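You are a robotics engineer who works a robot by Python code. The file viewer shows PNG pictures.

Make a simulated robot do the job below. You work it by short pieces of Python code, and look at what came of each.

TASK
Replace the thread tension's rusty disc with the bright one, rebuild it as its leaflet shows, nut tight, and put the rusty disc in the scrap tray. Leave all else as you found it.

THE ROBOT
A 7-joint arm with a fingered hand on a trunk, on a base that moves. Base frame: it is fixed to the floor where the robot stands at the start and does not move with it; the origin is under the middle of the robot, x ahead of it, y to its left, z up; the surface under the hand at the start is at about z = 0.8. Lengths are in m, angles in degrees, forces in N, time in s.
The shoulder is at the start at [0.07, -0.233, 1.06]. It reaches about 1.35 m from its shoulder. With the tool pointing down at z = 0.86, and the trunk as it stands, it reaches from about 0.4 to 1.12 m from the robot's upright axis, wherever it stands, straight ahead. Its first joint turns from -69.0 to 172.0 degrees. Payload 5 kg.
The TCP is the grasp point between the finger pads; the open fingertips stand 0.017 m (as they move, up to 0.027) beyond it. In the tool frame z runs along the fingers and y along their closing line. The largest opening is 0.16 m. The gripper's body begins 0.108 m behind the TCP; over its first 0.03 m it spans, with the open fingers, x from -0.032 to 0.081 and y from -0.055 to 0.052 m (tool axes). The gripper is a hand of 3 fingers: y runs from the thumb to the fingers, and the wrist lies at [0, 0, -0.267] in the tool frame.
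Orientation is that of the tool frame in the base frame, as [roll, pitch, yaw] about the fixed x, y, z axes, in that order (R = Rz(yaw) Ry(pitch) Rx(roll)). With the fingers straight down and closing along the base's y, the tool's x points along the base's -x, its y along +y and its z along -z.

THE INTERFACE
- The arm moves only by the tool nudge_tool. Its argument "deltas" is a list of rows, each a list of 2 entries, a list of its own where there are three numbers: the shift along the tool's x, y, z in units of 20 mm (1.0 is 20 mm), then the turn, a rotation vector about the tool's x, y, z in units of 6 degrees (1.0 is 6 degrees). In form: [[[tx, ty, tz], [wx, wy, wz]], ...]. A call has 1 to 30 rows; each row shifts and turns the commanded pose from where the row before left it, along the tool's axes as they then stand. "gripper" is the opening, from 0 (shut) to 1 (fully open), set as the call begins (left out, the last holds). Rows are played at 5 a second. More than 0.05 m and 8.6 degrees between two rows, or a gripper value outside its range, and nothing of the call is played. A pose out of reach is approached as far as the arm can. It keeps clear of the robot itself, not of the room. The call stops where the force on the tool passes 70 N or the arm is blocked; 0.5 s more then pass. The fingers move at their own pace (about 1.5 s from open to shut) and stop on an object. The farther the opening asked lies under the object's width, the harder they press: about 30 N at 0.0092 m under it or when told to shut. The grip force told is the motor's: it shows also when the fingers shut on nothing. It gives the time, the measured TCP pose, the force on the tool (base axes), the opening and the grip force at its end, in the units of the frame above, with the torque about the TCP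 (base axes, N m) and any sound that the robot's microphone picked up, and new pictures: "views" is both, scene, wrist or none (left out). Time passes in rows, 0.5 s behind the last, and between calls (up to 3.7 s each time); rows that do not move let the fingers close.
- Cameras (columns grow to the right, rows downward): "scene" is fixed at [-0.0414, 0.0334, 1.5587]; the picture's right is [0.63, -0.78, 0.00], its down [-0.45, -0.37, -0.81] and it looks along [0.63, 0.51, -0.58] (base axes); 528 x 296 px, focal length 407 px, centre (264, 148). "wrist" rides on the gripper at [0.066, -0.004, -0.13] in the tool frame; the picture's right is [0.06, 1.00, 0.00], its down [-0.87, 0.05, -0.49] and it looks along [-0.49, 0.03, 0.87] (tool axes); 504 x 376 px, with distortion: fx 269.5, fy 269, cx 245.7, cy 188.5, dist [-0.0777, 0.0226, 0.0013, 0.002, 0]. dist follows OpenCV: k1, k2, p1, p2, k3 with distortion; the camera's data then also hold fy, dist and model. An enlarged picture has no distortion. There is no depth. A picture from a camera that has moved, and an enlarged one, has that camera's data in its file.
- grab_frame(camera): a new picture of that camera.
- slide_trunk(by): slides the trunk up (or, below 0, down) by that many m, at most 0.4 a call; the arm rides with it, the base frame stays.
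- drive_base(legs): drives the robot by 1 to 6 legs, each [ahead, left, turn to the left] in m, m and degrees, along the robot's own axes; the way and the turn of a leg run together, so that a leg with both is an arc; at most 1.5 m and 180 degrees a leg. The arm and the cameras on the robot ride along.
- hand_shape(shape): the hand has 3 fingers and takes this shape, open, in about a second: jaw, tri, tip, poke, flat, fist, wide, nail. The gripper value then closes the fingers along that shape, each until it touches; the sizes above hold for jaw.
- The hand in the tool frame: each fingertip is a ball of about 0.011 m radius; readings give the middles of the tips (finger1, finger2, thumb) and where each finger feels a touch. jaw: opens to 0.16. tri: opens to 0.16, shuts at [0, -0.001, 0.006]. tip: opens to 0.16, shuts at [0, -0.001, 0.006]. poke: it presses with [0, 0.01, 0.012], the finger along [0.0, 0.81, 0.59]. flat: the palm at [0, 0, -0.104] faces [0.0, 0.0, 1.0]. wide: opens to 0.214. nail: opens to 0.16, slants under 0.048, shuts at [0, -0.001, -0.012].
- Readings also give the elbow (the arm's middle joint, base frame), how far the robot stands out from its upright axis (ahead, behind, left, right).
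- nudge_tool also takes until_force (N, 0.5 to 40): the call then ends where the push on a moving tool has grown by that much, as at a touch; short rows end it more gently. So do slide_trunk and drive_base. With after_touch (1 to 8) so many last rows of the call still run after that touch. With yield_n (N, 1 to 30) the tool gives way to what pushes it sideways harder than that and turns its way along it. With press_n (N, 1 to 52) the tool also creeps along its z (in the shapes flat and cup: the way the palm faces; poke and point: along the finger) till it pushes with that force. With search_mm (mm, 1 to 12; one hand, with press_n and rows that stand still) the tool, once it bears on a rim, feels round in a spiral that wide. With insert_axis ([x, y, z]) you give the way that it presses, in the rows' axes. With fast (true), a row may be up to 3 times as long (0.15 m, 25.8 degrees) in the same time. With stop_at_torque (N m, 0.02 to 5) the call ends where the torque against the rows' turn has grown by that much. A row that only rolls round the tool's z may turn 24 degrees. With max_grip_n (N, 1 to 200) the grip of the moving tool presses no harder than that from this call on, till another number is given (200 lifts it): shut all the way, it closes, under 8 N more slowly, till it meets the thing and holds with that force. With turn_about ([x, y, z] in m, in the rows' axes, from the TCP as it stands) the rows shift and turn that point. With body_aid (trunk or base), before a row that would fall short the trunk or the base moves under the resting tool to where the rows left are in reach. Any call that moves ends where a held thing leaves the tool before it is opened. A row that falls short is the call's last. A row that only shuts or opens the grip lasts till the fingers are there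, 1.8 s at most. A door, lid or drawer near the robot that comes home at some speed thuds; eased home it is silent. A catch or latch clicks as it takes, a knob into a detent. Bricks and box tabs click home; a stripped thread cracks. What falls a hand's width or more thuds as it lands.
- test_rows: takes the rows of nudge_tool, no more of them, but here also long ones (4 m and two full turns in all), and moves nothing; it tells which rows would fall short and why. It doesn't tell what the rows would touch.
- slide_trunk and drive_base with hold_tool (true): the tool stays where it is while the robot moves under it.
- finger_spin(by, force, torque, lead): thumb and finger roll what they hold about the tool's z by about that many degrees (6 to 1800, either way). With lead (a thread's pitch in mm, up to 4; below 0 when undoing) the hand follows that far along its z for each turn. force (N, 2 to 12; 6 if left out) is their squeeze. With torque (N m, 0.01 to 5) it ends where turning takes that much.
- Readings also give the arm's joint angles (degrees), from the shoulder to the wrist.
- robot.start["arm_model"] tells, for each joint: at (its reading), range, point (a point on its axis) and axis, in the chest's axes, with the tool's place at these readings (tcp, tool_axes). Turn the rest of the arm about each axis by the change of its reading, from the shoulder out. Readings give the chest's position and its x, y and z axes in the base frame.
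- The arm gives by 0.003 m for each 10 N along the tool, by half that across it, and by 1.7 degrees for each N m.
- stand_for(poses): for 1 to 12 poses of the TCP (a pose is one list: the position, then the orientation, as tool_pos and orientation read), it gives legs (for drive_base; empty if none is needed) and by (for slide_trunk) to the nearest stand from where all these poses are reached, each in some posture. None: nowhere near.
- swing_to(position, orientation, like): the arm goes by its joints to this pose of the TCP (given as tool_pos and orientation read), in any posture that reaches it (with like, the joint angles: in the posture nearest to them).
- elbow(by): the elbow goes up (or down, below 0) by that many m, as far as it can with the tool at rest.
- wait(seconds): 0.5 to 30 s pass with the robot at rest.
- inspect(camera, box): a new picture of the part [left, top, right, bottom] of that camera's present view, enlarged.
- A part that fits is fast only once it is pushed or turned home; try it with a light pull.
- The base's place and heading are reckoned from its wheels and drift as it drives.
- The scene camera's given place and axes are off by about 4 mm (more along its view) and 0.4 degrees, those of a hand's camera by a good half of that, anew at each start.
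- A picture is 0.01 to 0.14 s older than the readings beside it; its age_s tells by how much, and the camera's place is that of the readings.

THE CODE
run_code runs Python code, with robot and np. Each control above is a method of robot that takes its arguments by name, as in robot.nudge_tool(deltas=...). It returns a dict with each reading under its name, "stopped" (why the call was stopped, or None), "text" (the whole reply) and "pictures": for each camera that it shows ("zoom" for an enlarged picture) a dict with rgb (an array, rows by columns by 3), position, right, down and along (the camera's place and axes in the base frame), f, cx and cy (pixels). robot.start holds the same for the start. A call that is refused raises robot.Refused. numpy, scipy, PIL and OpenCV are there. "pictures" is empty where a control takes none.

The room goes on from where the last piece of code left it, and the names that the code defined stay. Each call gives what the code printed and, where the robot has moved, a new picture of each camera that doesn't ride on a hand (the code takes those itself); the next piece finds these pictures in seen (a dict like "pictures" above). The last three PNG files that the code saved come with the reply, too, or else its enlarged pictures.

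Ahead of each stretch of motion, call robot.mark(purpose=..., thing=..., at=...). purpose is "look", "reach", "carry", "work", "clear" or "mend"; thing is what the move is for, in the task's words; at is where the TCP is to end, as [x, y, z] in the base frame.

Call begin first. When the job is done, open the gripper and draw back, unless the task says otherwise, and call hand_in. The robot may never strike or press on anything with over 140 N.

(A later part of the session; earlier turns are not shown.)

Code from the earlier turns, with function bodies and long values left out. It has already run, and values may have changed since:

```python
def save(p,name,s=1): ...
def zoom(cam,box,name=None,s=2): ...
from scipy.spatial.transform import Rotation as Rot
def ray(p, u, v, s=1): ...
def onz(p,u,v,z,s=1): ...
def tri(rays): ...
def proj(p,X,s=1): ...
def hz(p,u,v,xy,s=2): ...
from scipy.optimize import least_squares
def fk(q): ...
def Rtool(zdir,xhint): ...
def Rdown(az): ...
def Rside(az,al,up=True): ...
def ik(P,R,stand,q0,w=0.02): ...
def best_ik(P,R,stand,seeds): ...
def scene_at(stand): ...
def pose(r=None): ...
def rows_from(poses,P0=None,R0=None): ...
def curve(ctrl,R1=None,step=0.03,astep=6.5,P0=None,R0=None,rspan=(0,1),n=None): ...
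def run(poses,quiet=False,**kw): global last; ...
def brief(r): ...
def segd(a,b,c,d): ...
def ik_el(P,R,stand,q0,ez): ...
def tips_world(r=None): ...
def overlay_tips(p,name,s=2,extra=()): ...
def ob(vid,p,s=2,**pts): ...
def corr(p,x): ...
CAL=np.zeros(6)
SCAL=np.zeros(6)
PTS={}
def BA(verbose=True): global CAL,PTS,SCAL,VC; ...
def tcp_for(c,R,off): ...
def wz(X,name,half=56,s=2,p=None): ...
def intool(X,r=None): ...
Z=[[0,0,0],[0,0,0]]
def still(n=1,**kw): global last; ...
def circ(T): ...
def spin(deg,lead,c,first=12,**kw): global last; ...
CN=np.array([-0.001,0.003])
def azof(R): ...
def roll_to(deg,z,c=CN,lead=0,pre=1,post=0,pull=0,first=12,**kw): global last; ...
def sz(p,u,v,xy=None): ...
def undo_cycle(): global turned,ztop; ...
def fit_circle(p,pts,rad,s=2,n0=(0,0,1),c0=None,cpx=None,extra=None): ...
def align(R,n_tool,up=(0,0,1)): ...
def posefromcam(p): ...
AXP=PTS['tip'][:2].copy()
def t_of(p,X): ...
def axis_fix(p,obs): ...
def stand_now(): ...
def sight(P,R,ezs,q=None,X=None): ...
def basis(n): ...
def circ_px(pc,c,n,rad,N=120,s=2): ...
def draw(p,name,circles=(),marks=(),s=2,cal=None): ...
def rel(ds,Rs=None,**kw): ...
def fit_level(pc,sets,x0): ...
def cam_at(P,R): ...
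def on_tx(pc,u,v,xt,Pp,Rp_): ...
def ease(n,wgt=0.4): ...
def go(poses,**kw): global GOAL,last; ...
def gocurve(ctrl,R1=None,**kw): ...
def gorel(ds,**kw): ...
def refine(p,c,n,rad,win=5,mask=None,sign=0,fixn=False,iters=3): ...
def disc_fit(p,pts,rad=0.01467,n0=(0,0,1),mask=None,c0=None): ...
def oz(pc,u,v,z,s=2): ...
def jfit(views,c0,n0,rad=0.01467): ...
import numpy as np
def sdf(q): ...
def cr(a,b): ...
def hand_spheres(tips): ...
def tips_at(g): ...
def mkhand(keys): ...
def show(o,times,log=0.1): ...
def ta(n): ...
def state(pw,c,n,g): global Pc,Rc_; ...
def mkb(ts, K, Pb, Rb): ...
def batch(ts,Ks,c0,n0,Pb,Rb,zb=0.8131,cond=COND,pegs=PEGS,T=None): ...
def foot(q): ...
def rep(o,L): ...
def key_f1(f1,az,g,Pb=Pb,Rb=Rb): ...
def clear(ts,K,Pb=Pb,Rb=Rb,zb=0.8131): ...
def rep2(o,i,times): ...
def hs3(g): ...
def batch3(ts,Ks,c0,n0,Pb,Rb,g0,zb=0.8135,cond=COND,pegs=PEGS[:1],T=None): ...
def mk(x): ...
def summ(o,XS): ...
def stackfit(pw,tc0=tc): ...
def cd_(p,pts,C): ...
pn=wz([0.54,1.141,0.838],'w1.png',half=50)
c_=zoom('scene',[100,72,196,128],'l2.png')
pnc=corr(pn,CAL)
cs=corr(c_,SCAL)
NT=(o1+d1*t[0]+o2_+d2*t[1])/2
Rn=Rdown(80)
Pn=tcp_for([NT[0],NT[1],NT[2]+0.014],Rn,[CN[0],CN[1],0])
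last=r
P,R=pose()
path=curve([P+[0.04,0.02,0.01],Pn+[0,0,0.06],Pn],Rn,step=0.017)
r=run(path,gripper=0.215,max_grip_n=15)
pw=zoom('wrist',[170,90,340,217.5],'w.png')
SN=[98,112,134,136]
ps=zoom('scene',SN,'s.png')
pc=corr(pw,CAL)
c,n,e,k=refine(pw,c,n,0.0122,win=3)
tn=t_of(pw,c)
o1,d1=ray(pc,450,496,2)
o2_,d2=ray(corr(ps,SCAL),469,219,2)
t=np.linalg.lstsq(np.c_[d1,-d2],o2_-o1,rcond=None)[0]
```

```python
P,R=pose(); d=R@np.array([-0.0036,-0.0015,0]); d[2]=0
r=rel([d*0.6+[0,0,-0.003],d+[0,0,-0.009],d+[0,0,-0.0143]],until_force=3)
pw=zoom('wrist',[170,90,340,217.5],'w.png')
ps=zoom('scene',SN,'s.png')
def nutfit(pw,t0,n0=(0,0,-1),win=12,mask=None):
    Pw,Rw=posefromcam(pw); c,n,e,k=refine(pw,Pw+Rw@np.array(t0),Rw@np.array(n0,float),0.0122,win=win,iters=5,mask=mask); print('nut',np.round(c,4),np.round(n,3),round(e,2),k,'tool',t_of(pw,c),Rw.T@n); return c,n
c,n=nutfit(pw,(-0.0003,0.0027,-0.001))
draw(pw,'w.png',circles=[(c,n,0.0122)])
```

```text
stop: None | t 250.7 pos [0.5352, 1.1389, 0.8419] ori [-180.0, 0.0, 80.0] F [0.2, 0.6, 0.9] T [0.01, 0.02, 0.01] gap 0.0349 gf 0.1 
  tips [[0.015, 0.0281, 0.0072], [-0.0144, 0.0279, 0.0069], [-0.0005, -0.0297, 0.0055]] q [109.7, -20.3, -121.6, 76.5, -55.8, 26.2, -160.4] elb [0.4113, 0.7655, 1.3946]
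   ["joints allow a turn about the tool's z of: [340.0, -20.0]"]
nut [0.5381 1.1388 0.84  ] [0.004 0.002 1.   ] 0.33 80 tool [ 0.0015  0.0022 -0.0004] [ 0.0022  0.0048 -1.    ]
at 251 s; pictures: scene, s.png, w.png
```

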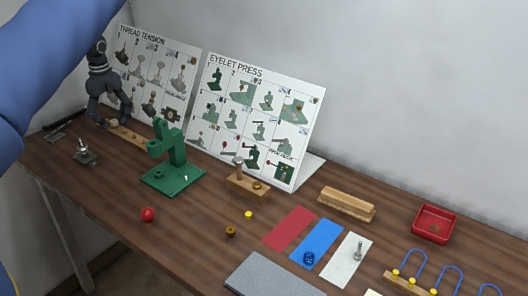

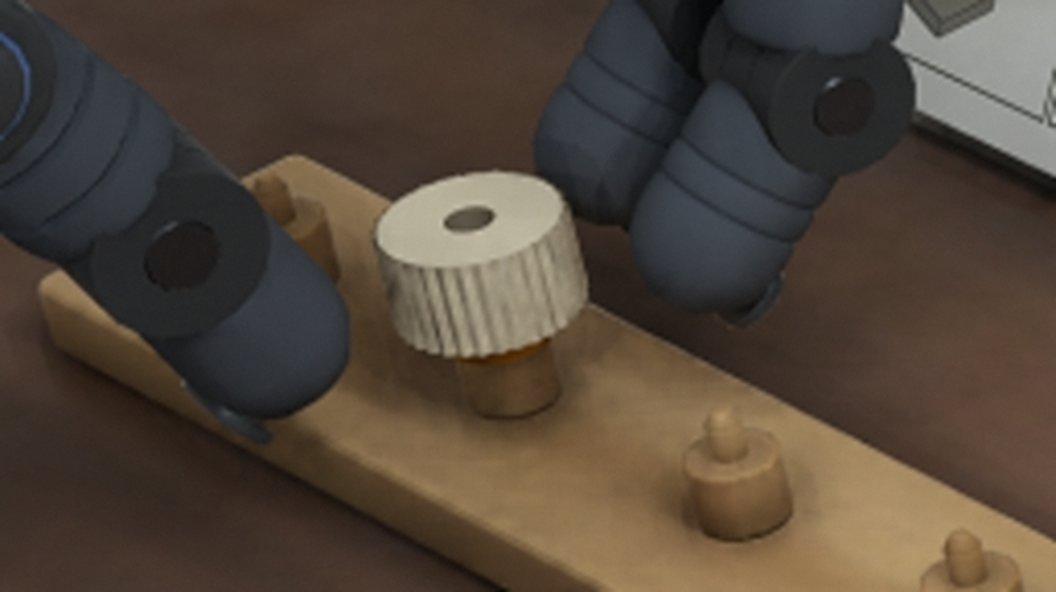

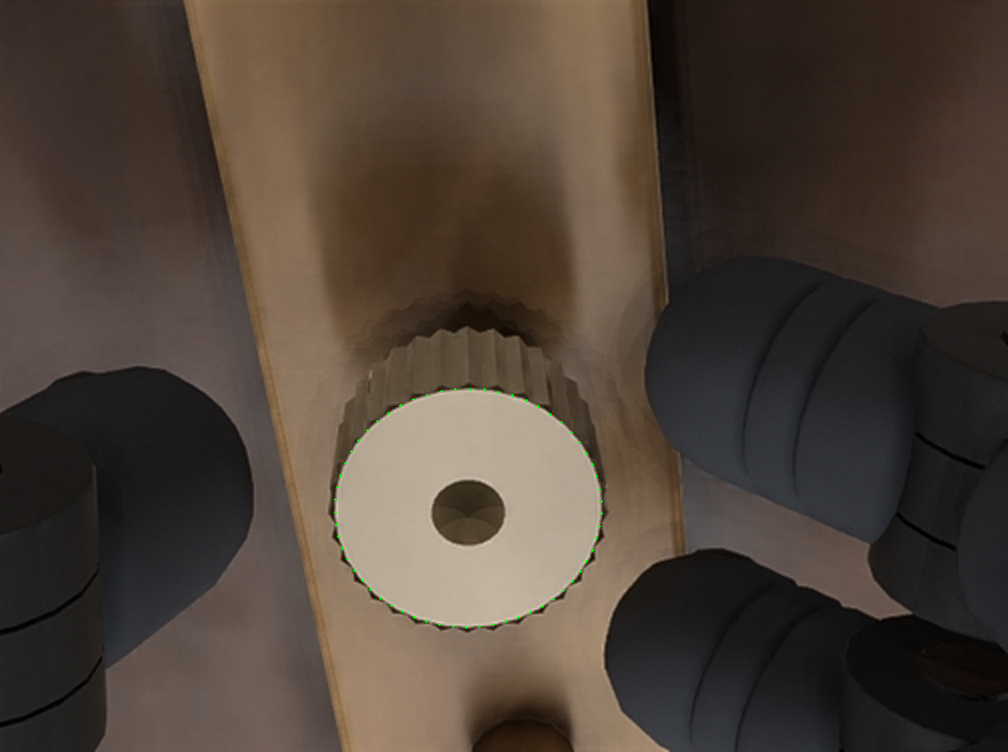

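```python
P,R=pose(); d=R@np.array([0.0013,-0.0002,0.0009])
r=rel([d]*6,gripper=0.0,max_grip_n=6)
pw=zoom('wrist',[170,90,340,217.5],'w.png')
ps=zoom('scene',SN,'s.png')
c,n=nutfit(pw,(0.0003,0.0025,-0.001),mask=lambda u,v:True)
draw(pw,'w.png',circles=[(c,n,0.0122)])
```

```text
stop: None | t 252.1 pos [0.5354, 1.141, 0.8398] ori [-180.0, -0.1, 80.1] F [1.3, 0.3, -0.4] T [0.0, 0.02, 0.0] gap 0.0161 gf 4.7 
  tips [[0.0153, 0.0165, 0.0068], [-0.0158, 0.0165, 0.0066], [-0.0002, -0.0216, 0.0049]] q [109.6, -20.5, -121.6, 76.3, -55.8, 26.1, -160.4] elb [0.4113, 0.7653, 1.3935]
   ['mean force: [0.77, 0.31, 0.2]', 'touch: [[0.008, 0.0129, 0.0064], [-0.0085, 0.0117, 0.0059], [-0.0007, -0.0104, 0.0048]]', "joints allow a turn about the tool's z of: [340.0, -20.0]"]
nut [0.5379 1.1392 0.8418] [-0.013  0.001  1.   ] 0.25 73 tool [ 0.0001  0.0021 -0.0027] [-0.0004 -0.0128 -0.9999]
at 252 s; pictures: scene, s.png, w.png
```

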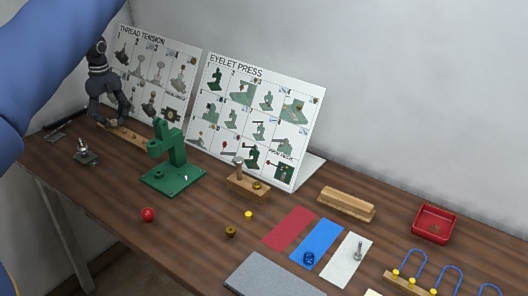

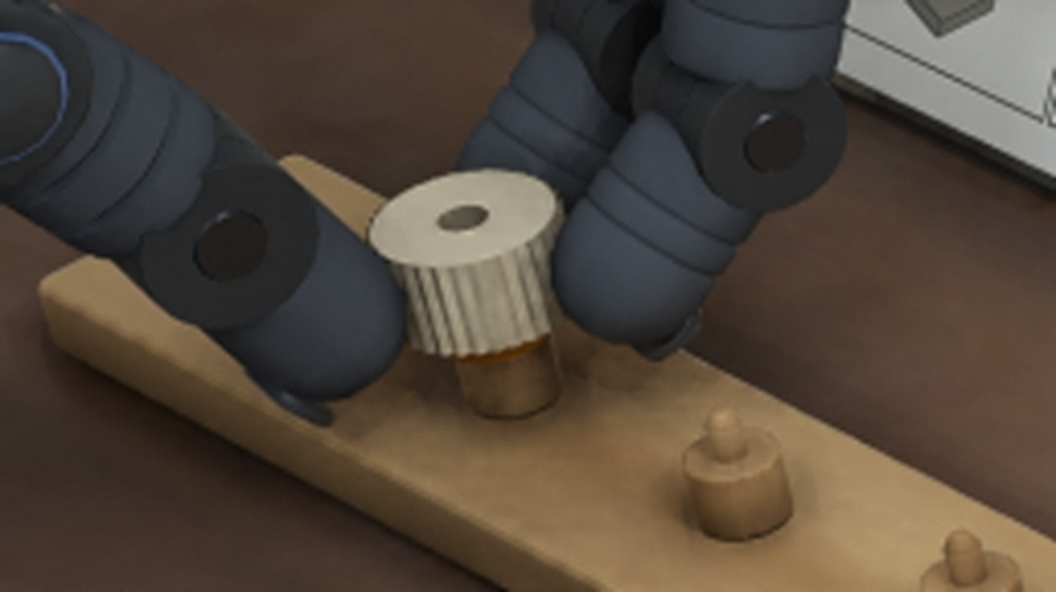

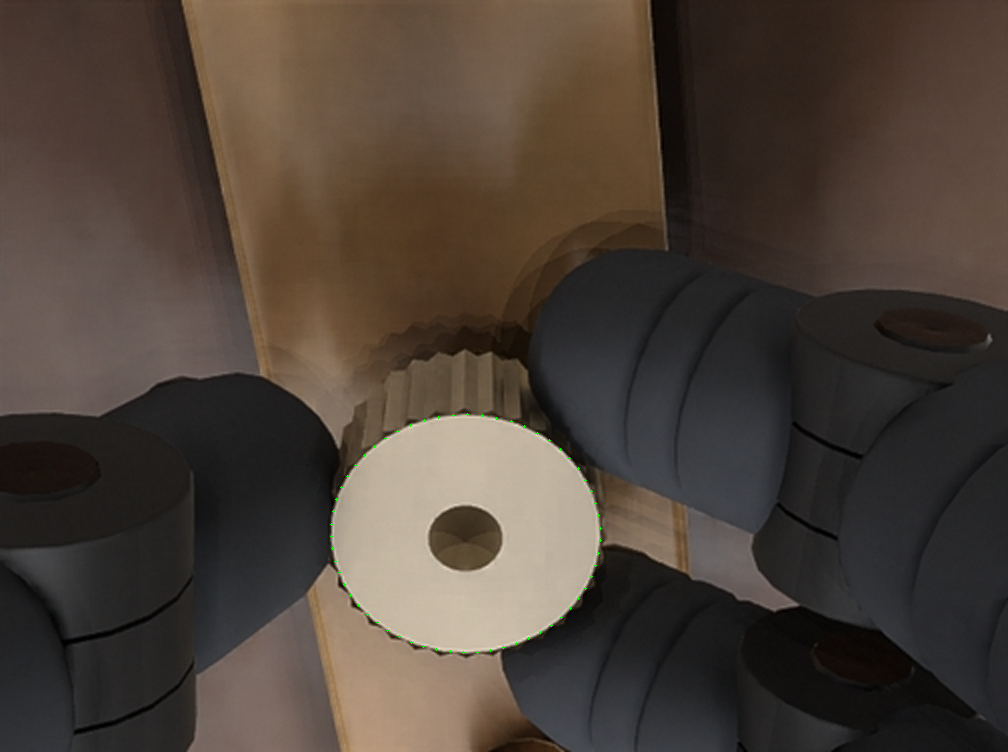

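```python
robot.mark(purpose='carry',thing='nut',at=[float(AXP[0]),float(AXP[1]),0.891])
r=rel([(0.0004,0,0.002),(0.0005,0,0.007),(0.0005,0,0.013),(0.0005,0,0.020)],max_grip_n=10)
pw=zoom('wrist',[170,90,340,217.5],'w.png')
ps=zoom('scene',[98,108,134,132],'s.png')
c,n=nutfit(pw,(0.0001,0.0021,-0.0027))
tn=t_of(pw,c); nn_t=posefromcam(pw)[1].T@n
```

```text
stop: None | t 253.3 pos [0.5355, 1.1408, 0.8612] ori [-180.0, -0.1, 80.1] F [-0.2, -0.5, 0.1] T [0.01, 0.05, -0.01] gap 0.0145 gf 7.1 
  tips [[0.0153, 0.0165, 0.0068], [-0.0158, 0.0165, 0.0066], [0.0003, -0.0204, 0.0044]] q [111.1, -20.1, -120.8, 76.7, -56.3, 27.3, -160.4] elb [0.4076, 0.7587, 1.406]
   ['touch: [[0.0081, 0.0119, 0.0065], [-0.0081, 0.0113, 0.0058], [-0.0002, -0.0106, 0.005]]', "joints allow a turn about the tool's z of: [340.0, -20.0]"]
nut [0.5394 1.1411 0.863 ] [ 0.007 -0.016  1.   ] 0.29 80 tool [-0.      0.0024 -0.0025] [-0.0142  0.0108 -0.9997]
at 253 s; pictures: scene, w.png, s.png
```

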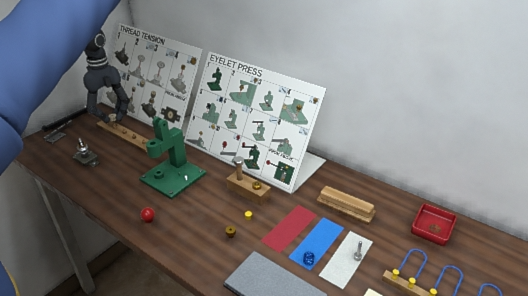

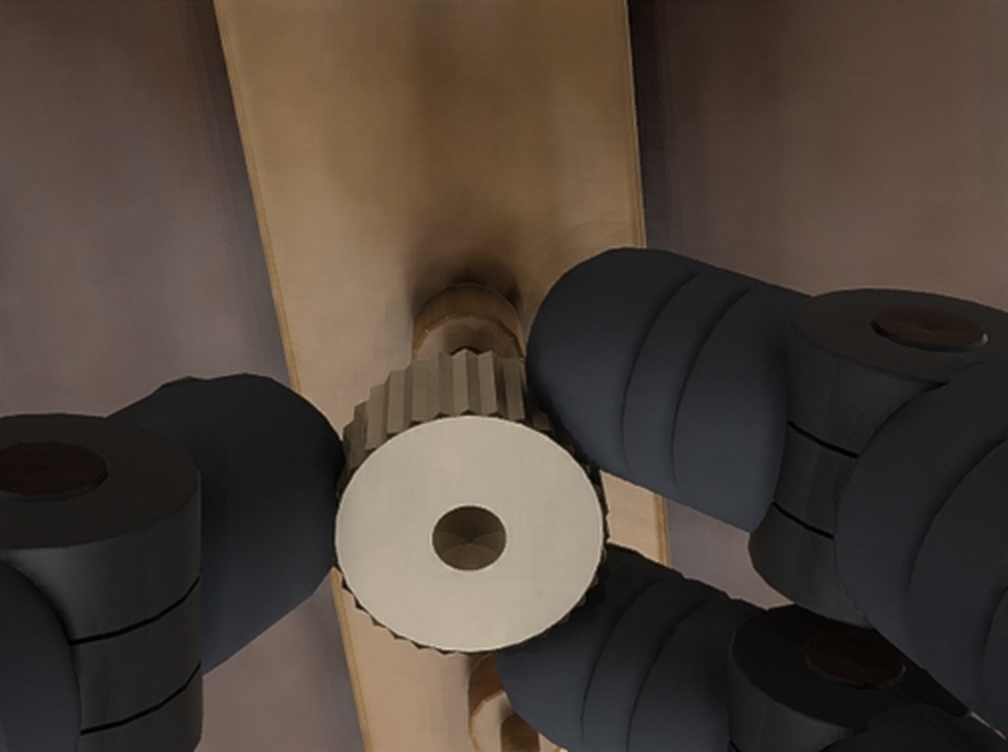

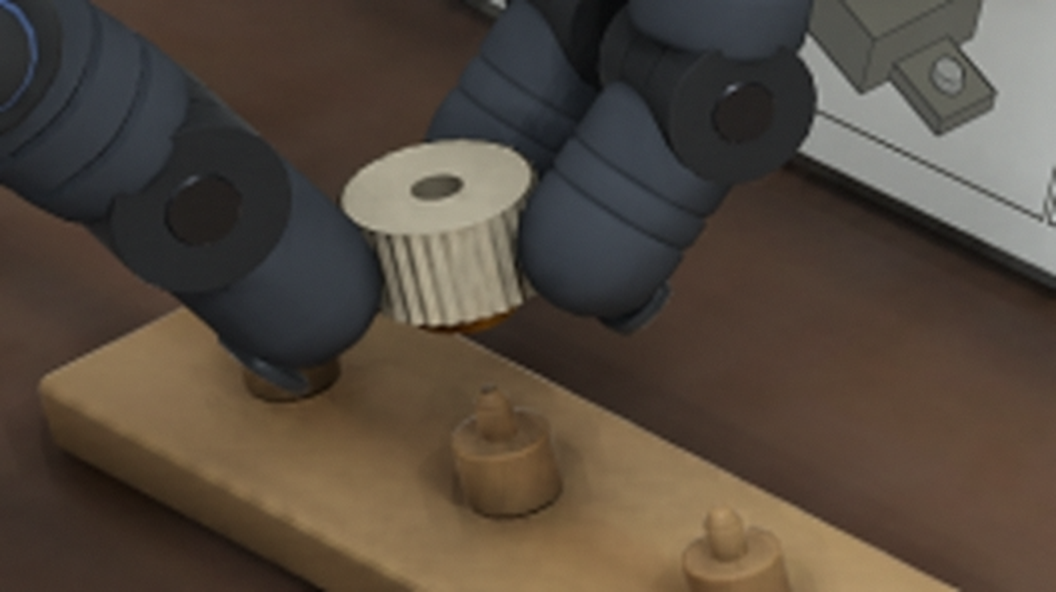

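```python
Rq=Rdown(98); NB=np.array([0.0001,0.0023,0.0163])
Pt=tcp_for([AXP[0]+0.0005,AXP[1],0.8797+0.006],Rq,NB); P,R=pose(); print(Pt)
path=curve([P+[0,0,0.06],Pt+[0.005,0.002,0.045],Pt],Rq,step=0.017); print([np.round(p[0],3) for p in path])
r=run(path)
pw=zoom('wrist',[170,90,340,217.5],'w.png')
SBN=[60,123,96,147]
ps=zoom('scene',SBN,'s.png')
c,n=nutfit(pw,tn,nn_t)
```

```text
[0.3844 1.0766 0.902 ]
[array([0.534, 1.14 , 0.872]), array([0.527, 1.137, 0.885]), array([0.517, 1.133, 0.896]), array([0.502, 1.127, 0.906]), array([0.486, 1.12 , 0.914]), array([0.468, 1.112, 0.92 ]), array([0.449, 1.104, 0.923]), array([0.431, 1.096, 0.925]), array([0.414, 1.089, 0.924]), array([0.399, 1.083, 0.92 ]), array([0.389, 1.078, 0.912]), array([0.384, 1.077, 0.902])]
stop: None | t 256.1 pos [0.3841, 1.0765, 0.9019] ori [179.8, 0.1, 97.9] F [0.3, 0.0, 0.2] T [-0.01, -0.02, -0.01] gap 0.0145 gf 7.1 
  tips [[0.0153, 0.0165, 0.0068], [-0.0158, 0.0165, 0.0066], [0.0003, -0.0204, 0.0044]] q [118.4, -13.5, -114.0, 103.2, -54.3, 19.8, -160.9] elb [0.3963, 0.7016, 1.4797]
   ['touch: [[0.009, 0.0114, 0.0066], [-0.0084, 0.012, 0.0059], [-0.0001, -0.0103, 0.0049]]', "joints allow a turn about the tool's z of: [340.0, -10.0]"]
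nut [0.3868 1.0763 0.9016] [ 0.013 -0.01   1.   ] 0.25 74 tool [ 0.      0.0025 -0.0025] [-0.0128  0.0151 -0.9998]
at 256 s; pictures: scene, w.png, s.png
```

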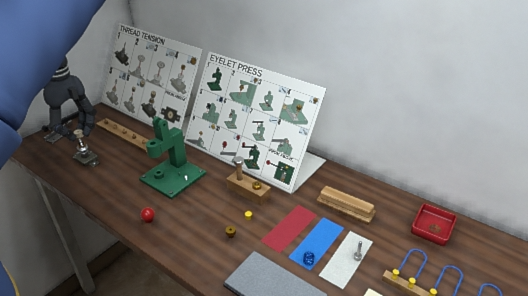

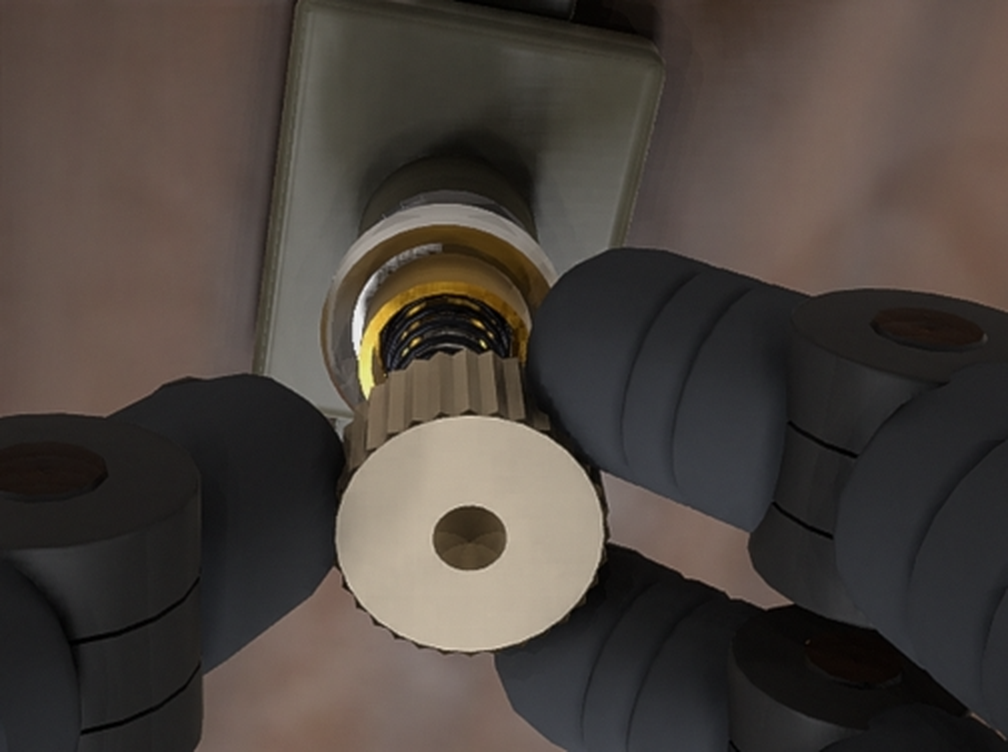

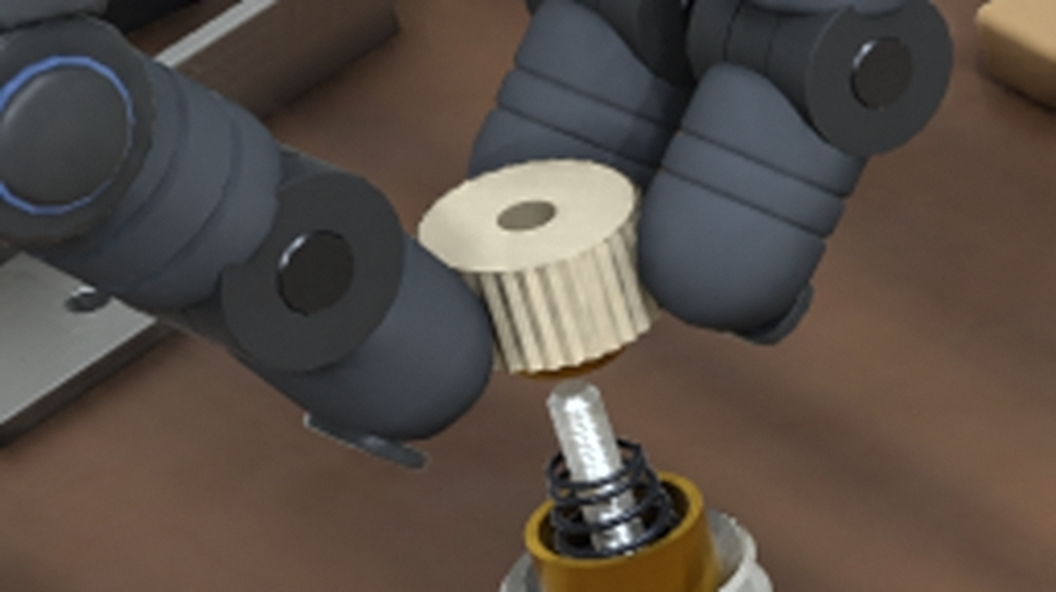

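```python
pc=corr(pw,CAL); Pw,Rw=posefromcam(pw); sc=corr(ps,SCAL)
Ts=oz(sc,573,389,0.8797); print('tip (scene)',Ts)
def nut_offset(pc,sc,c,n,top_px,rim_pts,cup_pts):
    th=np.linspace(0,2*np.pi,1440); ring=np.c_[np.cos(th),np.sin(th),0*th]
    def f(x):  # x: nut top minus post tip
        T=c-x; r1=cd_(pc,rim_pts,T+[0,0,0.8512-0.8797]+0.01467*ring)/0.0005; r2=cd_(pc,cup_pts,T+[0,0,0.8605-0.8797]+0.01016*ring)/0.0005
        r3_=(proj(sc,Ts+x,2)-top_px)/1.0
        return np.r_[r1,r2,r3_]
    s=least_squares(f,c-PTS['tip'],x_scale=0.001,diff_step=None); return s.x,s.fun
x,fu=nut_offset(pc,sc,c,n,np.array([527,215]),[(440,204),(380,221),(337,266),(320,325),(332,385),(505,221),(550,265)],[(445,281),(400,292),(368,323),(359,360),(366,395),(495,295),(522,320)])
print('top',np.round(x*1e3,2),'bottom',np.round((x-n*0.0188)*1e3,2),np.round(fu,1))
```

```text
tip (scene) [0.3858 1.076  0.8797]
top [ 1.75  0.76 24.28] bottom [1.5  0.94 5.48] [ 2.4  2.5  1.8  1.5  1.9  1.3  0.2  0.6  0.1  0.4  0.2  0.4  0.8  0.6  1.7 -0.8]
at 256 s; pictures: none, as the robot has not moved
```

```python
z1=zoom('wrist',[216,118,272,160],'z1.png')
z2=zoom('scene',[70,127,90,147],'z2.png')
```

```text
at 256 s; pictures: z1.png, z2.png
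```

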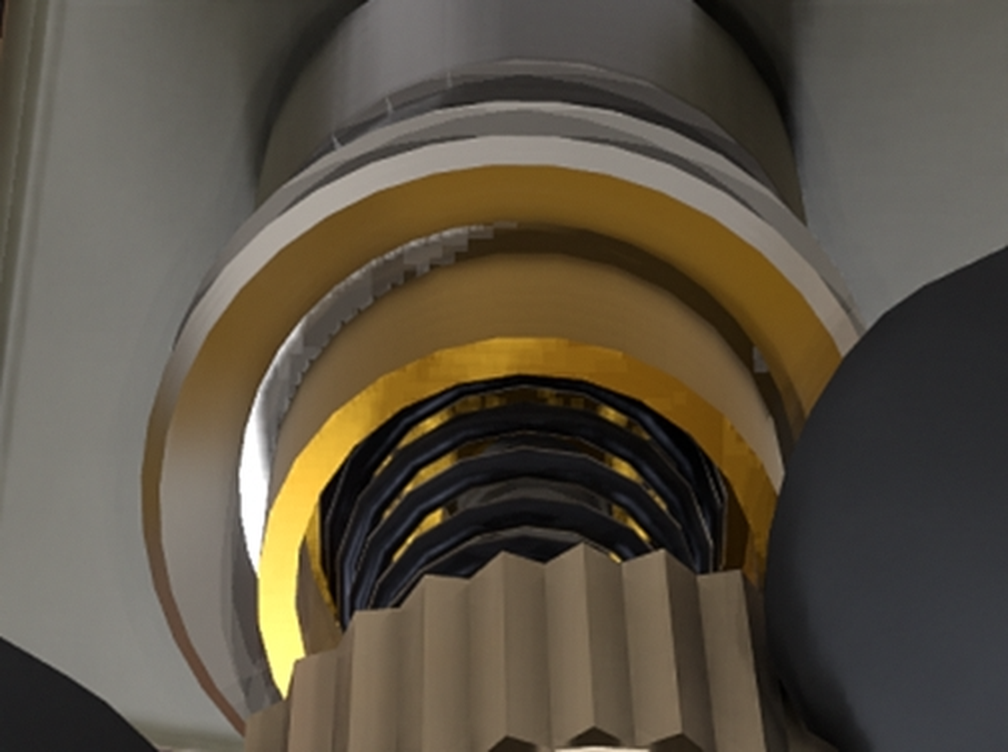

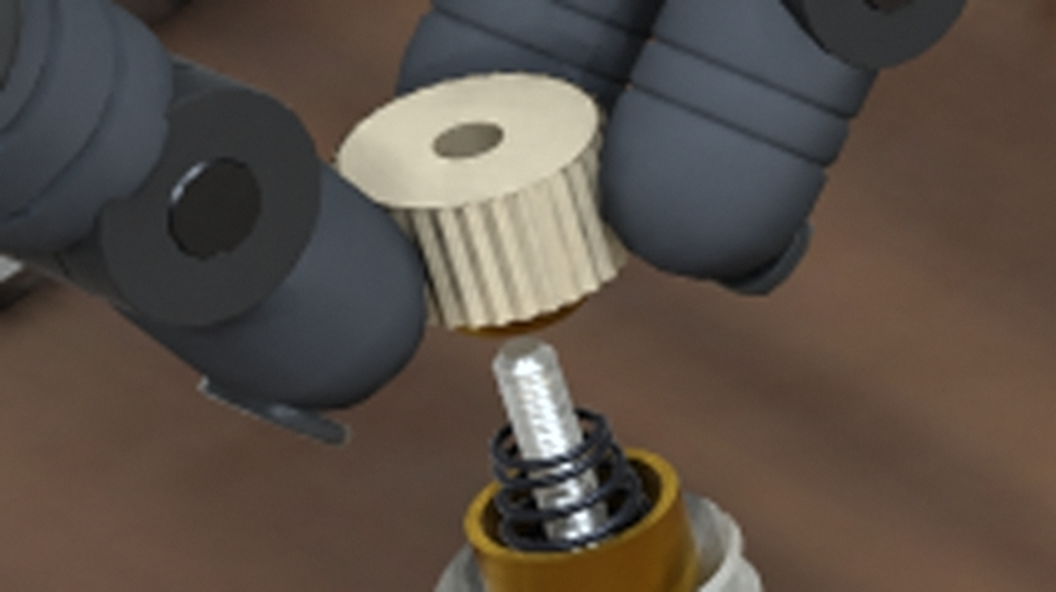

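```python
z1c=corr(z1,CAL); z2c=corr(z2,SCAL); Ts2=oz(z2c,524,348,0.8797)
Pz,Rz=posefromcam(z1); cz=Pz+Rz@t_of(pw,c)
th=np.linspace(0,2*np.pi,1440); ring=np.c_[np.cos(th),np.sin(th),0*th]
sets={'upper':(0.8512,0.01467,[(520,136),(400,150),(300,200),(215,280),(160,385),(141,490),(155,600),(200,685),(650,160),(760,220),(860,328)]),
'lower':(0.8457,0.01467,[(520,101),(400,118),(300,172),(650,124),(760,185),(850,300),(200,290)]),
'cup':(0.8605,0.01016,[(520,338),(420,356),(335,410),(280,490),(258,590),(270,670),(620,357),(700,405),(770,480)])}
for k,(z,rad,pts_) in sets.items():
    def f(x):
        T=cz-x; C=T+[0,0,z-0.8797]; rr=[]
        for q in pts_:
            X=oz(z1c,q[0],q[1],C[2]); rr.append((np.linalg.norm(X-C)-rad)/0.0002)
        return np.r_[rr,(proj(z2c,Ts2+x,2)-[468,140])/1.5]
    s=least_squares(f,np.array([0.0015,0,0.024]),x_scale=0.001); print(k,'top',np.round(s.x*1e3,2),'bottom',np.round((s.x-n*0.0188)*1e3,2),round(np.sqrt((s.fun**2).mean()),2))
```

```text
upper top [ 2.14  1.   24.03] bottom [1.89 1.18 5.24] 1.59
lower top [ 1.83  1.12 24.02] bottom [1.58 1.3  5.23] 0.78
cup top [ 1.79  1.17 23.99] bottom [1.54 1.35 5.2 ] 0.62
at 256 s; pictures: none, as the robot has not moved
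```

```python
r=rel([(-0.0012,-0.0009,-0.0015),(-0.0016,-0.0011,-0.0038)],until_force=2)
pw=zoom('wrist',[170,90,340,217.5],'w.png'); c,n=nutfit(pw,tn,nn_t)
z1=zoom('wrist',[216,118,272,160],'z1.png')
z2=zoom('scene',[70,127,90,147],'z2.png')
```

```text
stop: None | t 257.2 pos [0.3832, 1.074, 0.8979] ori [179.9, 0.1, 97.9] F [0.3, -0.2, 0.7] T [-0.04, -0.01, -0.01] gap 0.0145 gf 6.9 
  tips [[0.0153, 0.0165, 0.0068], [-0.0158, 0.0165, 0.0066], [0.0003, -0.0204, 0.0044]] q [118.1, -13.5, -114.1, 103.5, -54.2, 19.5, -160.7] elb [0.3999, 0.7001, 1.4777]
   ['touch: [[0.0079, 0.0113, 0.0067], [-0.008, 0.0123, 0.0058], [0.0003, -0.0094, 0.0047]]', "joints allow a turn about the tool's z of: [340.0, -10.0]"]
nut [0.3848 1.0744 0.9003] [ 0.013 -0.009  1.   ] 0.26 78 tool [-0.      0.0025 -0.0025] [-0.0122  0.014  -0.9998]
at 257 s; pictures: scene, w.png, z1.png, z2.png
```

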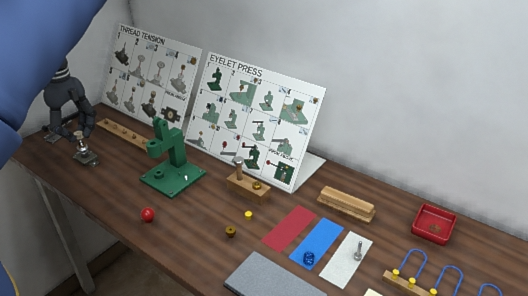

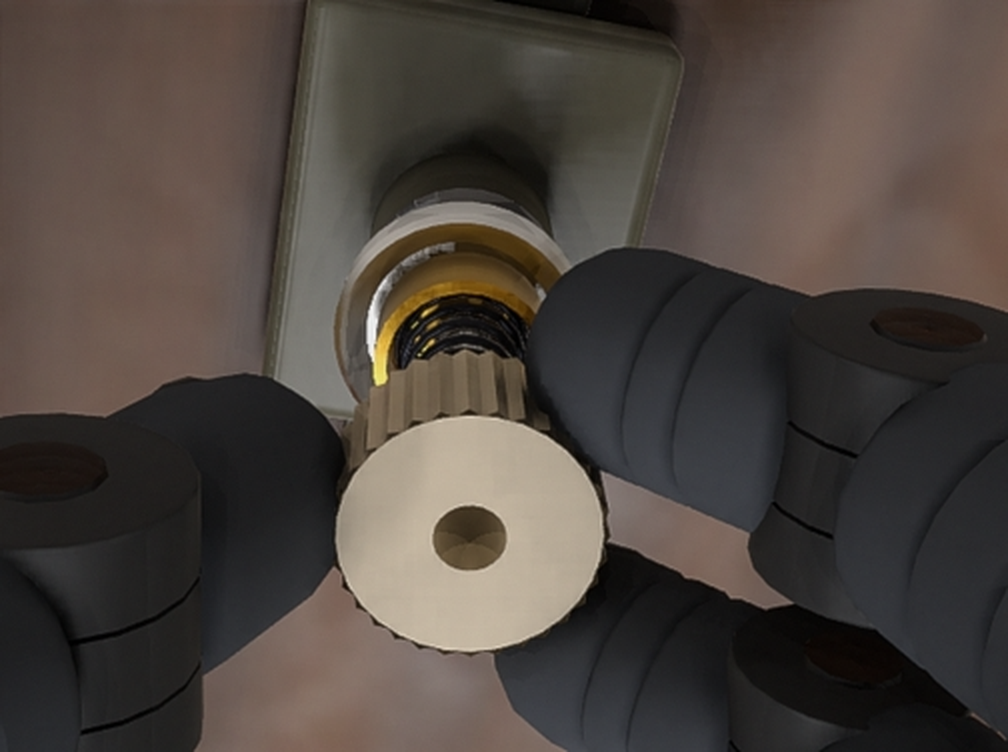

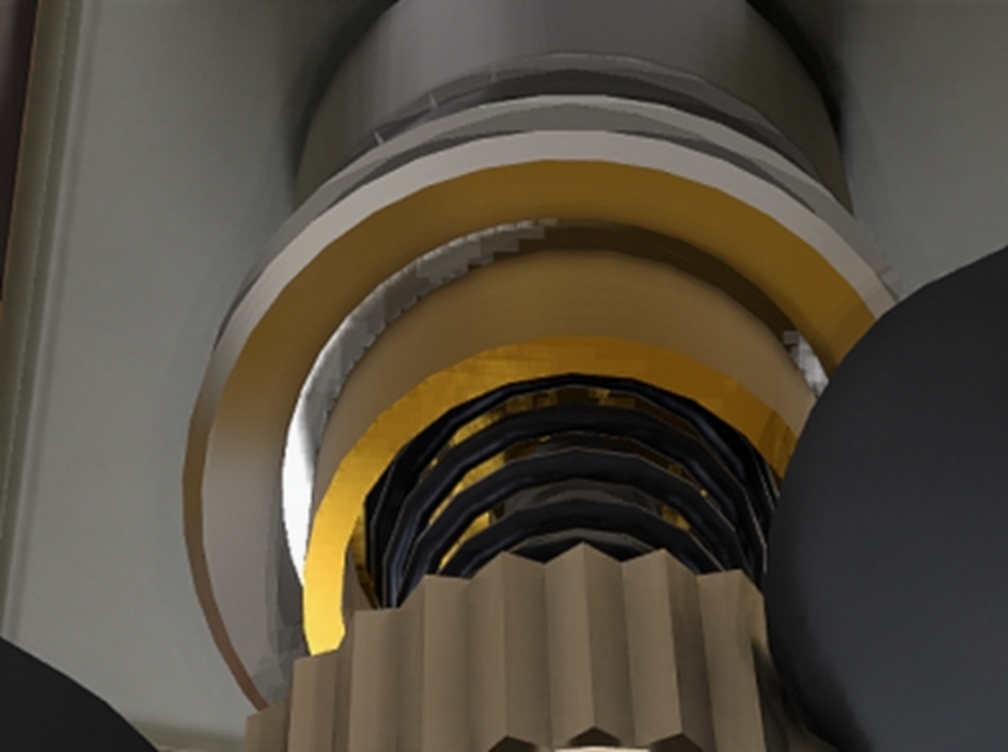

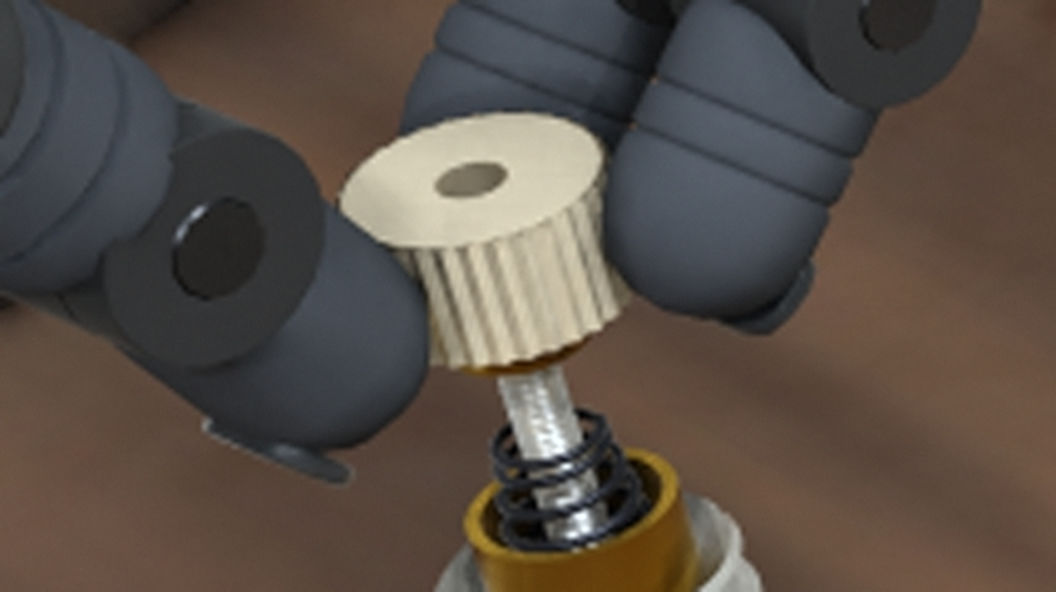

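```python
z1c=corr(z1,CAL); z2c=corr(z2,SCAL); Pz,Rz=posefromcam(z1); cz=Pz+Rz@t_of(pw,c)
sets={'upper':(0.8512,0.01467,[(570,130),(450,143),(345,195),(258,275),(203,380),(182,490),(197,600),(240,685),(700,152),(810,210),(898,300)]),
'cup':(0.8605,0.01016,[(570,336),(470,354),(385,405),(328,485),(304,585),(310,655),(670,352),(750,395),(798,438)])}
for k,(z,rad,pts_) in sets.items():
    def f(x):
        T=cz-x; C=T+[0,0,z-0.8797]; rr=[]
        for q in pts_:
            X=oz(z1c,q[0],q[1],C[2]); rr.append((np.linalg.norm(X-C)-rad)/0.0002)
        return np.r_[rr,(proj(z2c,Ts2+x,2)-[471,179])/1.5]
    s=least_squares(f,np.array([0.0,0,0.02]),x_scale=0.001); print(k,'top',np.round(s.x*1e3,2),'bottom',np.round((s.x-n*0.0188)*1e3,2),round(np.sqrt((s.fun**2).mean()),2))
```

```text
upper top [ 0.61 -0.56 20.84] bottom [ 0.36 -0.4   2.04] 1.59
cup top [ 0.24 -0.41 20.8 ] bottom [-0.01 -0.25  2.  ] 0.59
at 257 s; pictures: none, as the robot has not moved
```

```python
r=rel([(0,0.0002,-z) for z in (0.002,0.004,0.0055,0.007,0.008,0.009,0.010,0.011,0.012)],until_force=2.5)
pw=zoom('wrist',[170,90,340,217.5],'w.png'); c,n=nutfit(pw,tn,nn_t)
z2=zoom('scene',[70,129,90,149],'z2.png')
```

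```text
stop: stopped in row 6: the force on the tool changed by as much as was asked; the commanded pose now lies on the row's line, as far along as the tool got | t 258.9 pos [0.3835, 1.0742, 0.8896] ori [179.9, 0.1, 97.9] F [-1.9, 2.9, -1.9] T [0.01, -0.02, 0.0] gap 0.0145 gf 8.4 
  tips [[0.0153, 0.0165, 0.0068], [-0.0145, 0.0161, 0.0063], [-0.0006, -0.0196, 0.0038]] q [117.6, -13.7, -114.5, 103.3, -53.9, 19.0, -160.8] elb [0.4032, 0.7028, 1.4733]
   ['touch: [[0.0094, 0.0121, 0.0067], [-0.0079, 0.0107, 0.0062], [0.0015, -0.01, 0.0052]]', "joints allow a turn about the tool's z of: [340.0, -10.0]", "stopped in row 6: the force on the tool changed by as much as was asked; the commanded pose now lies on the row's line, as far along as the tool got"]
nut [0.3875 1.0763 0.8915] [ 0.002 -0.002  1.   ] 0.29 84 tool [ 0.0003  0.0024 -0.0022] [-0.0036  0.0047 -0.9999]
at 259 s; pictures: scene, w.png, z2.png
```

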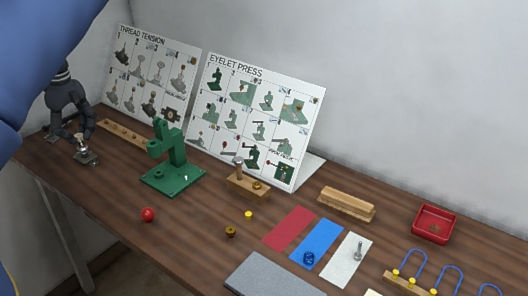

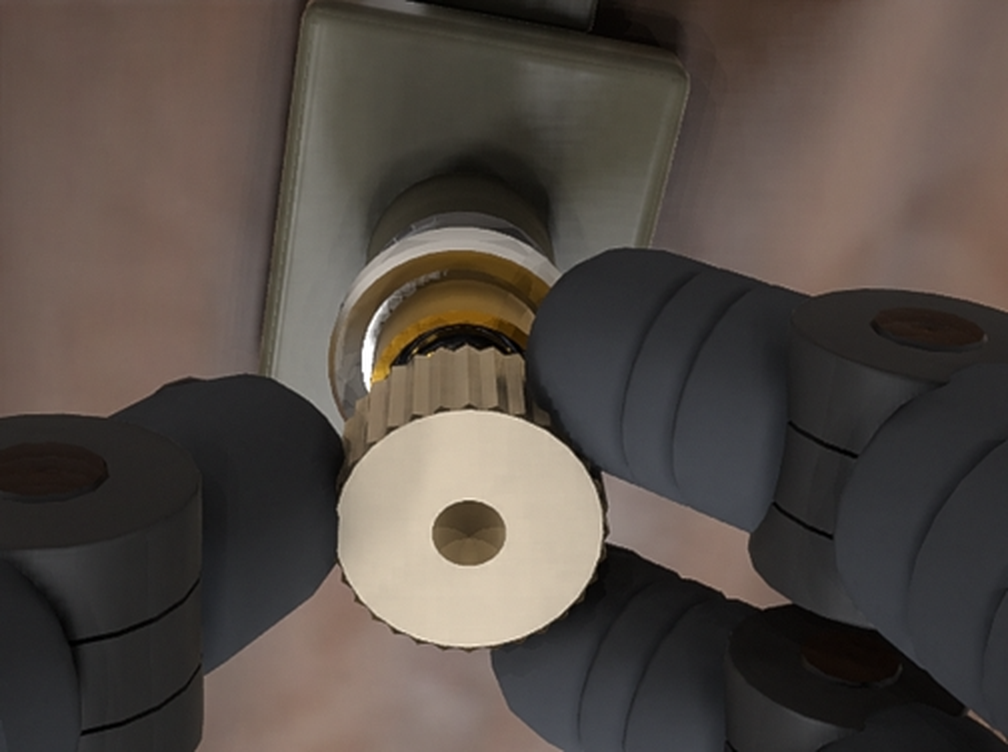

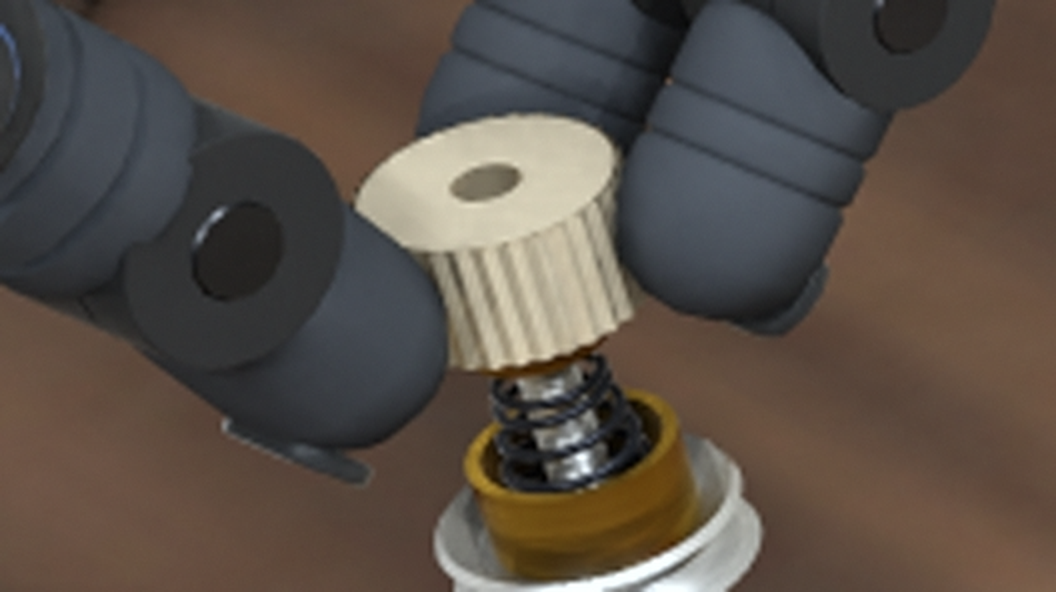

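```python
def nut_z(px,p):
    o,d=ray(corr(p,SCAL),px[0],px[1],2); t=((Ts2[:2]-o[:2])@d[:2])/(d[:2]@d[:2]); X=o+d*t; return X[2],np.round((X[:2]-Ts2[:2])*1e3,2)
print(nut_z((485,183),z2))
CN2=np.array([0.0001,0.0024])
def stroke(deg,shift=(0,0,0),early=(0,0,0),pre=0,post=2,first=12,c=CN2,**kw):
    global last
    P,R=pose(); n=int(np.ceil((abs(deg)-first)/23.0)); cum=np.r_[first,first+(abs(deg)-first)*np.arange(1,n+1)/n]
    rows=[Z]*pre; prev=0; Rk=R
    for i,a in enumerate(cum):
        d=np.array(shift)*(a-prev)/abs(deg)+(np.array(early) if i==0 else 0); rows.append([[float(x) for x in Rk.T@d/0.02],[0,0,float(np.sign(deg)*(a-prev)/6)]])
        Rk=Rk@Rot.from_euler('z',np.sign(deg)*(a-prev),degrees=True).as_matrix(); prev=a
    rows+=[Z]*post
    r=robot.nudge_tool(deltas=rows,turn_about=[float(c[0]),float(c[1]),0.0],**kw); last=r; brief(r)
    P,R=pose(); print('az',round(azof(R),1),'grip point',P+R@np.r_[c,0]); return r
robot.mark(purpose='work',thing='nut',at=[float(AXP[0]),float(AXP[1]),0.886])
r=stroke(315,shift=(0,0,-0.0009),early=(-0.0002,0.0005,-0.0009),max_grip_n=12,stop_at_torque=0.12)
pw=zoom('wrist',[170,90,340,217.5],'w.png'); c,n=nutfit(pw,tn,nn_t)
z2=zoom('scene',[70,129,90,149],'z2.png')
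```

```text
(np.float64(0.8927492449003334), array([-0.38,  0.16]))
stop: None | t 262.6 pos [0.3846, 1.0742, 0.8885] ori [179.8, 0.2, 143.0] F [-1.4, 2.1, 0.4] T [0.01, -0.02, -0.01] gap 0.0144 gf 11.9 
  tips [[0.0141, 0.017, 0.0068], [-0.0157, 0.0169, 0.0056], [-0.0004, -0.0192, 0.0043]] q [101.4, -9.1, -99.2, 101.0, -77.2, 8.3, 147.1] elb [0.4559, 0.6629, 1.3408]
   ['mean force: [-1.91, 1.78, 0.41]', 'touch: [[0.0089, 0.0116, 0.0061], [-0.0092, 0.0111, 0.0061], [0.0002, -0.0101, 0.0041]]', "joints allow a turn about the tool's z of: [20.0, -270.0]"]
az 143.0 grip point [0.386  1.0762 0.8885]
nut [0.3873 1.0771 0.8905] [-0.001  0.002  1.   ] 0.48 81 tool [-0.0003  0.0032 -0.0025] [-0.0019  0.0076 -0.9999]
at 263 s; pictures: scene, w.png, z2.png
```

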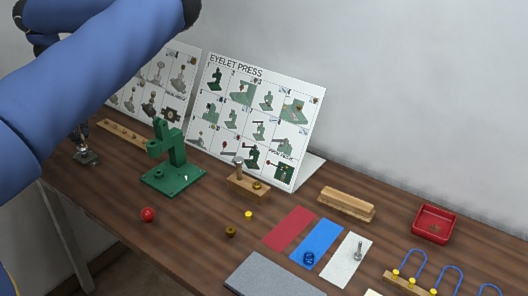

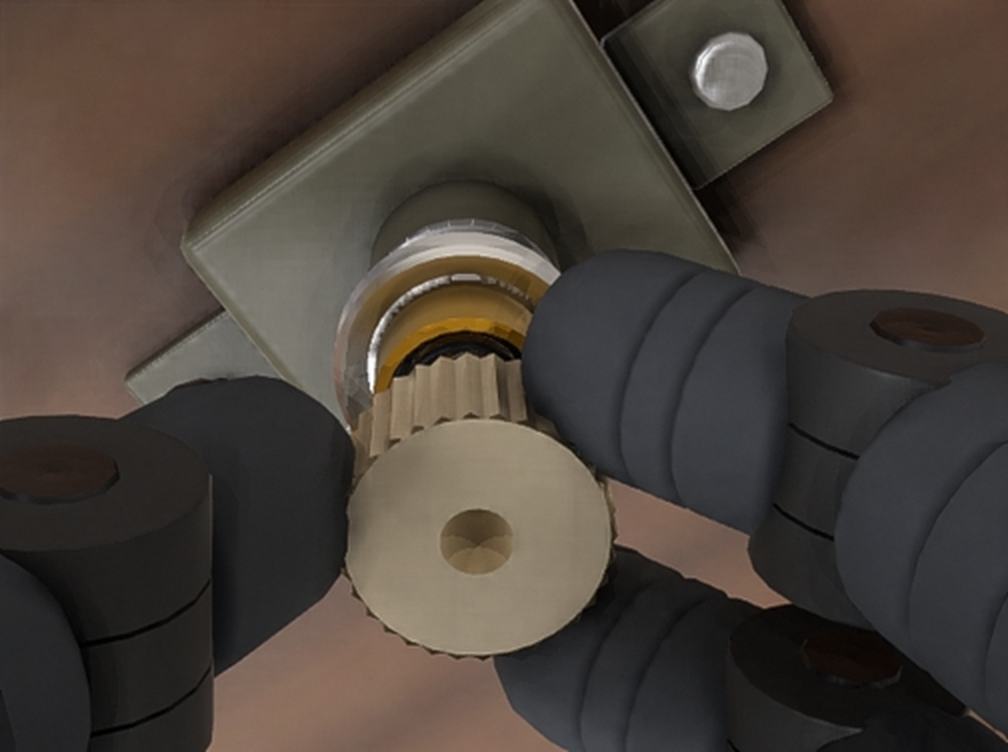

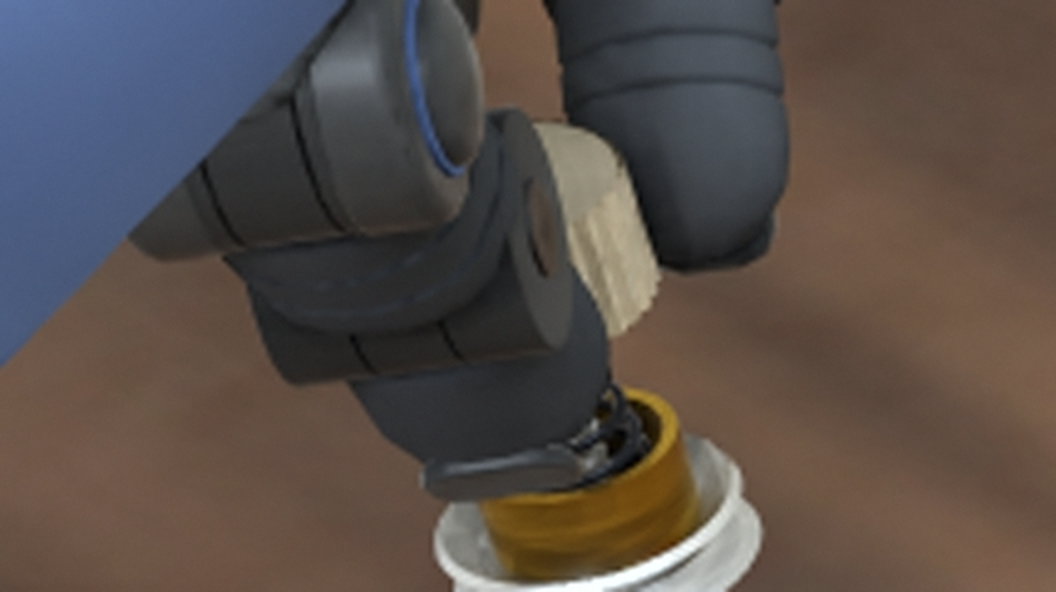

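```python
def rows_roll(deg,first=12):
    n=int(np.ceil((abs(deg)-first)/23.0)); cum=np.r_[0,first,first+(abs(deg)-first)*np.arange(1,n+1)/n]
    return [[[0,0,0],[0,0,float(np.sign(deg)*a/6)]] for a in np.diff(cum)]
print(robot.test_rows(deltas=rows_roll(-300))['text'])
```

```text
every row is in reach
fingertips at the last pose, as now bent (base frame): [[0.403, 1.087, 0.881], [0.399, 1.057, 0.881], [0.365, 1.076, 0.883]]
at 263 s; pictures: scene
```

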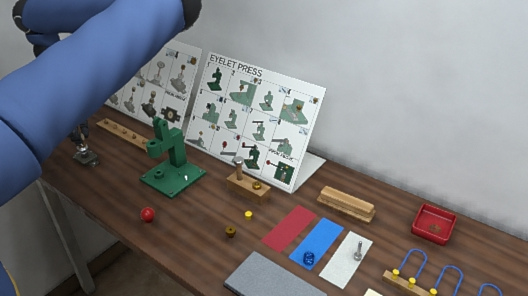

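```python
r=stroke(-300,early=(-0.0002,0.0002,0),pre=1,post=0,gripper=0.185)
pw=zoom('wrist',[170,90,340,217.5],'w.png'); c,n=nutfit(pw,tn,nn_t,win=16)
z2=zoom('scene',[70,129,90,149],'z2.png')
```

```text
stop: None | t 267.7 pos [0.3829, 1.0766, 0.8872] ori [-179.8, -0.1, 83.0] F [-0.2, -0.3, 0.3] T [0.0, 0.03, 0.05] gap 0.0302 gf 0.1 
  tips [[0.0152, 0.0249, 0.0056], [-0.0156, 0.0248, 0.0065], [0.0001, -0.0262, 0.0044]] q [127.9, -19.1, -124.5, 104.6, -35.9, 23.9, -138.8] elb [0.3426, 0.7498, 1.5435]
   ["joints allow a turn about the tool's z of: [320.0, 0.0]"]
az 83.0 grip point [0.3853 1.0764 0.8872]
nut [0.3864 1.076  0.8912] [ 0.    -0.003  1.   ] 0.25 82 tool [-0.0001  0.0035 -0.0039] [-0.001  -0.0006 -0.9999]
at 268 s; pictures: scene, w.png, z2.png
```

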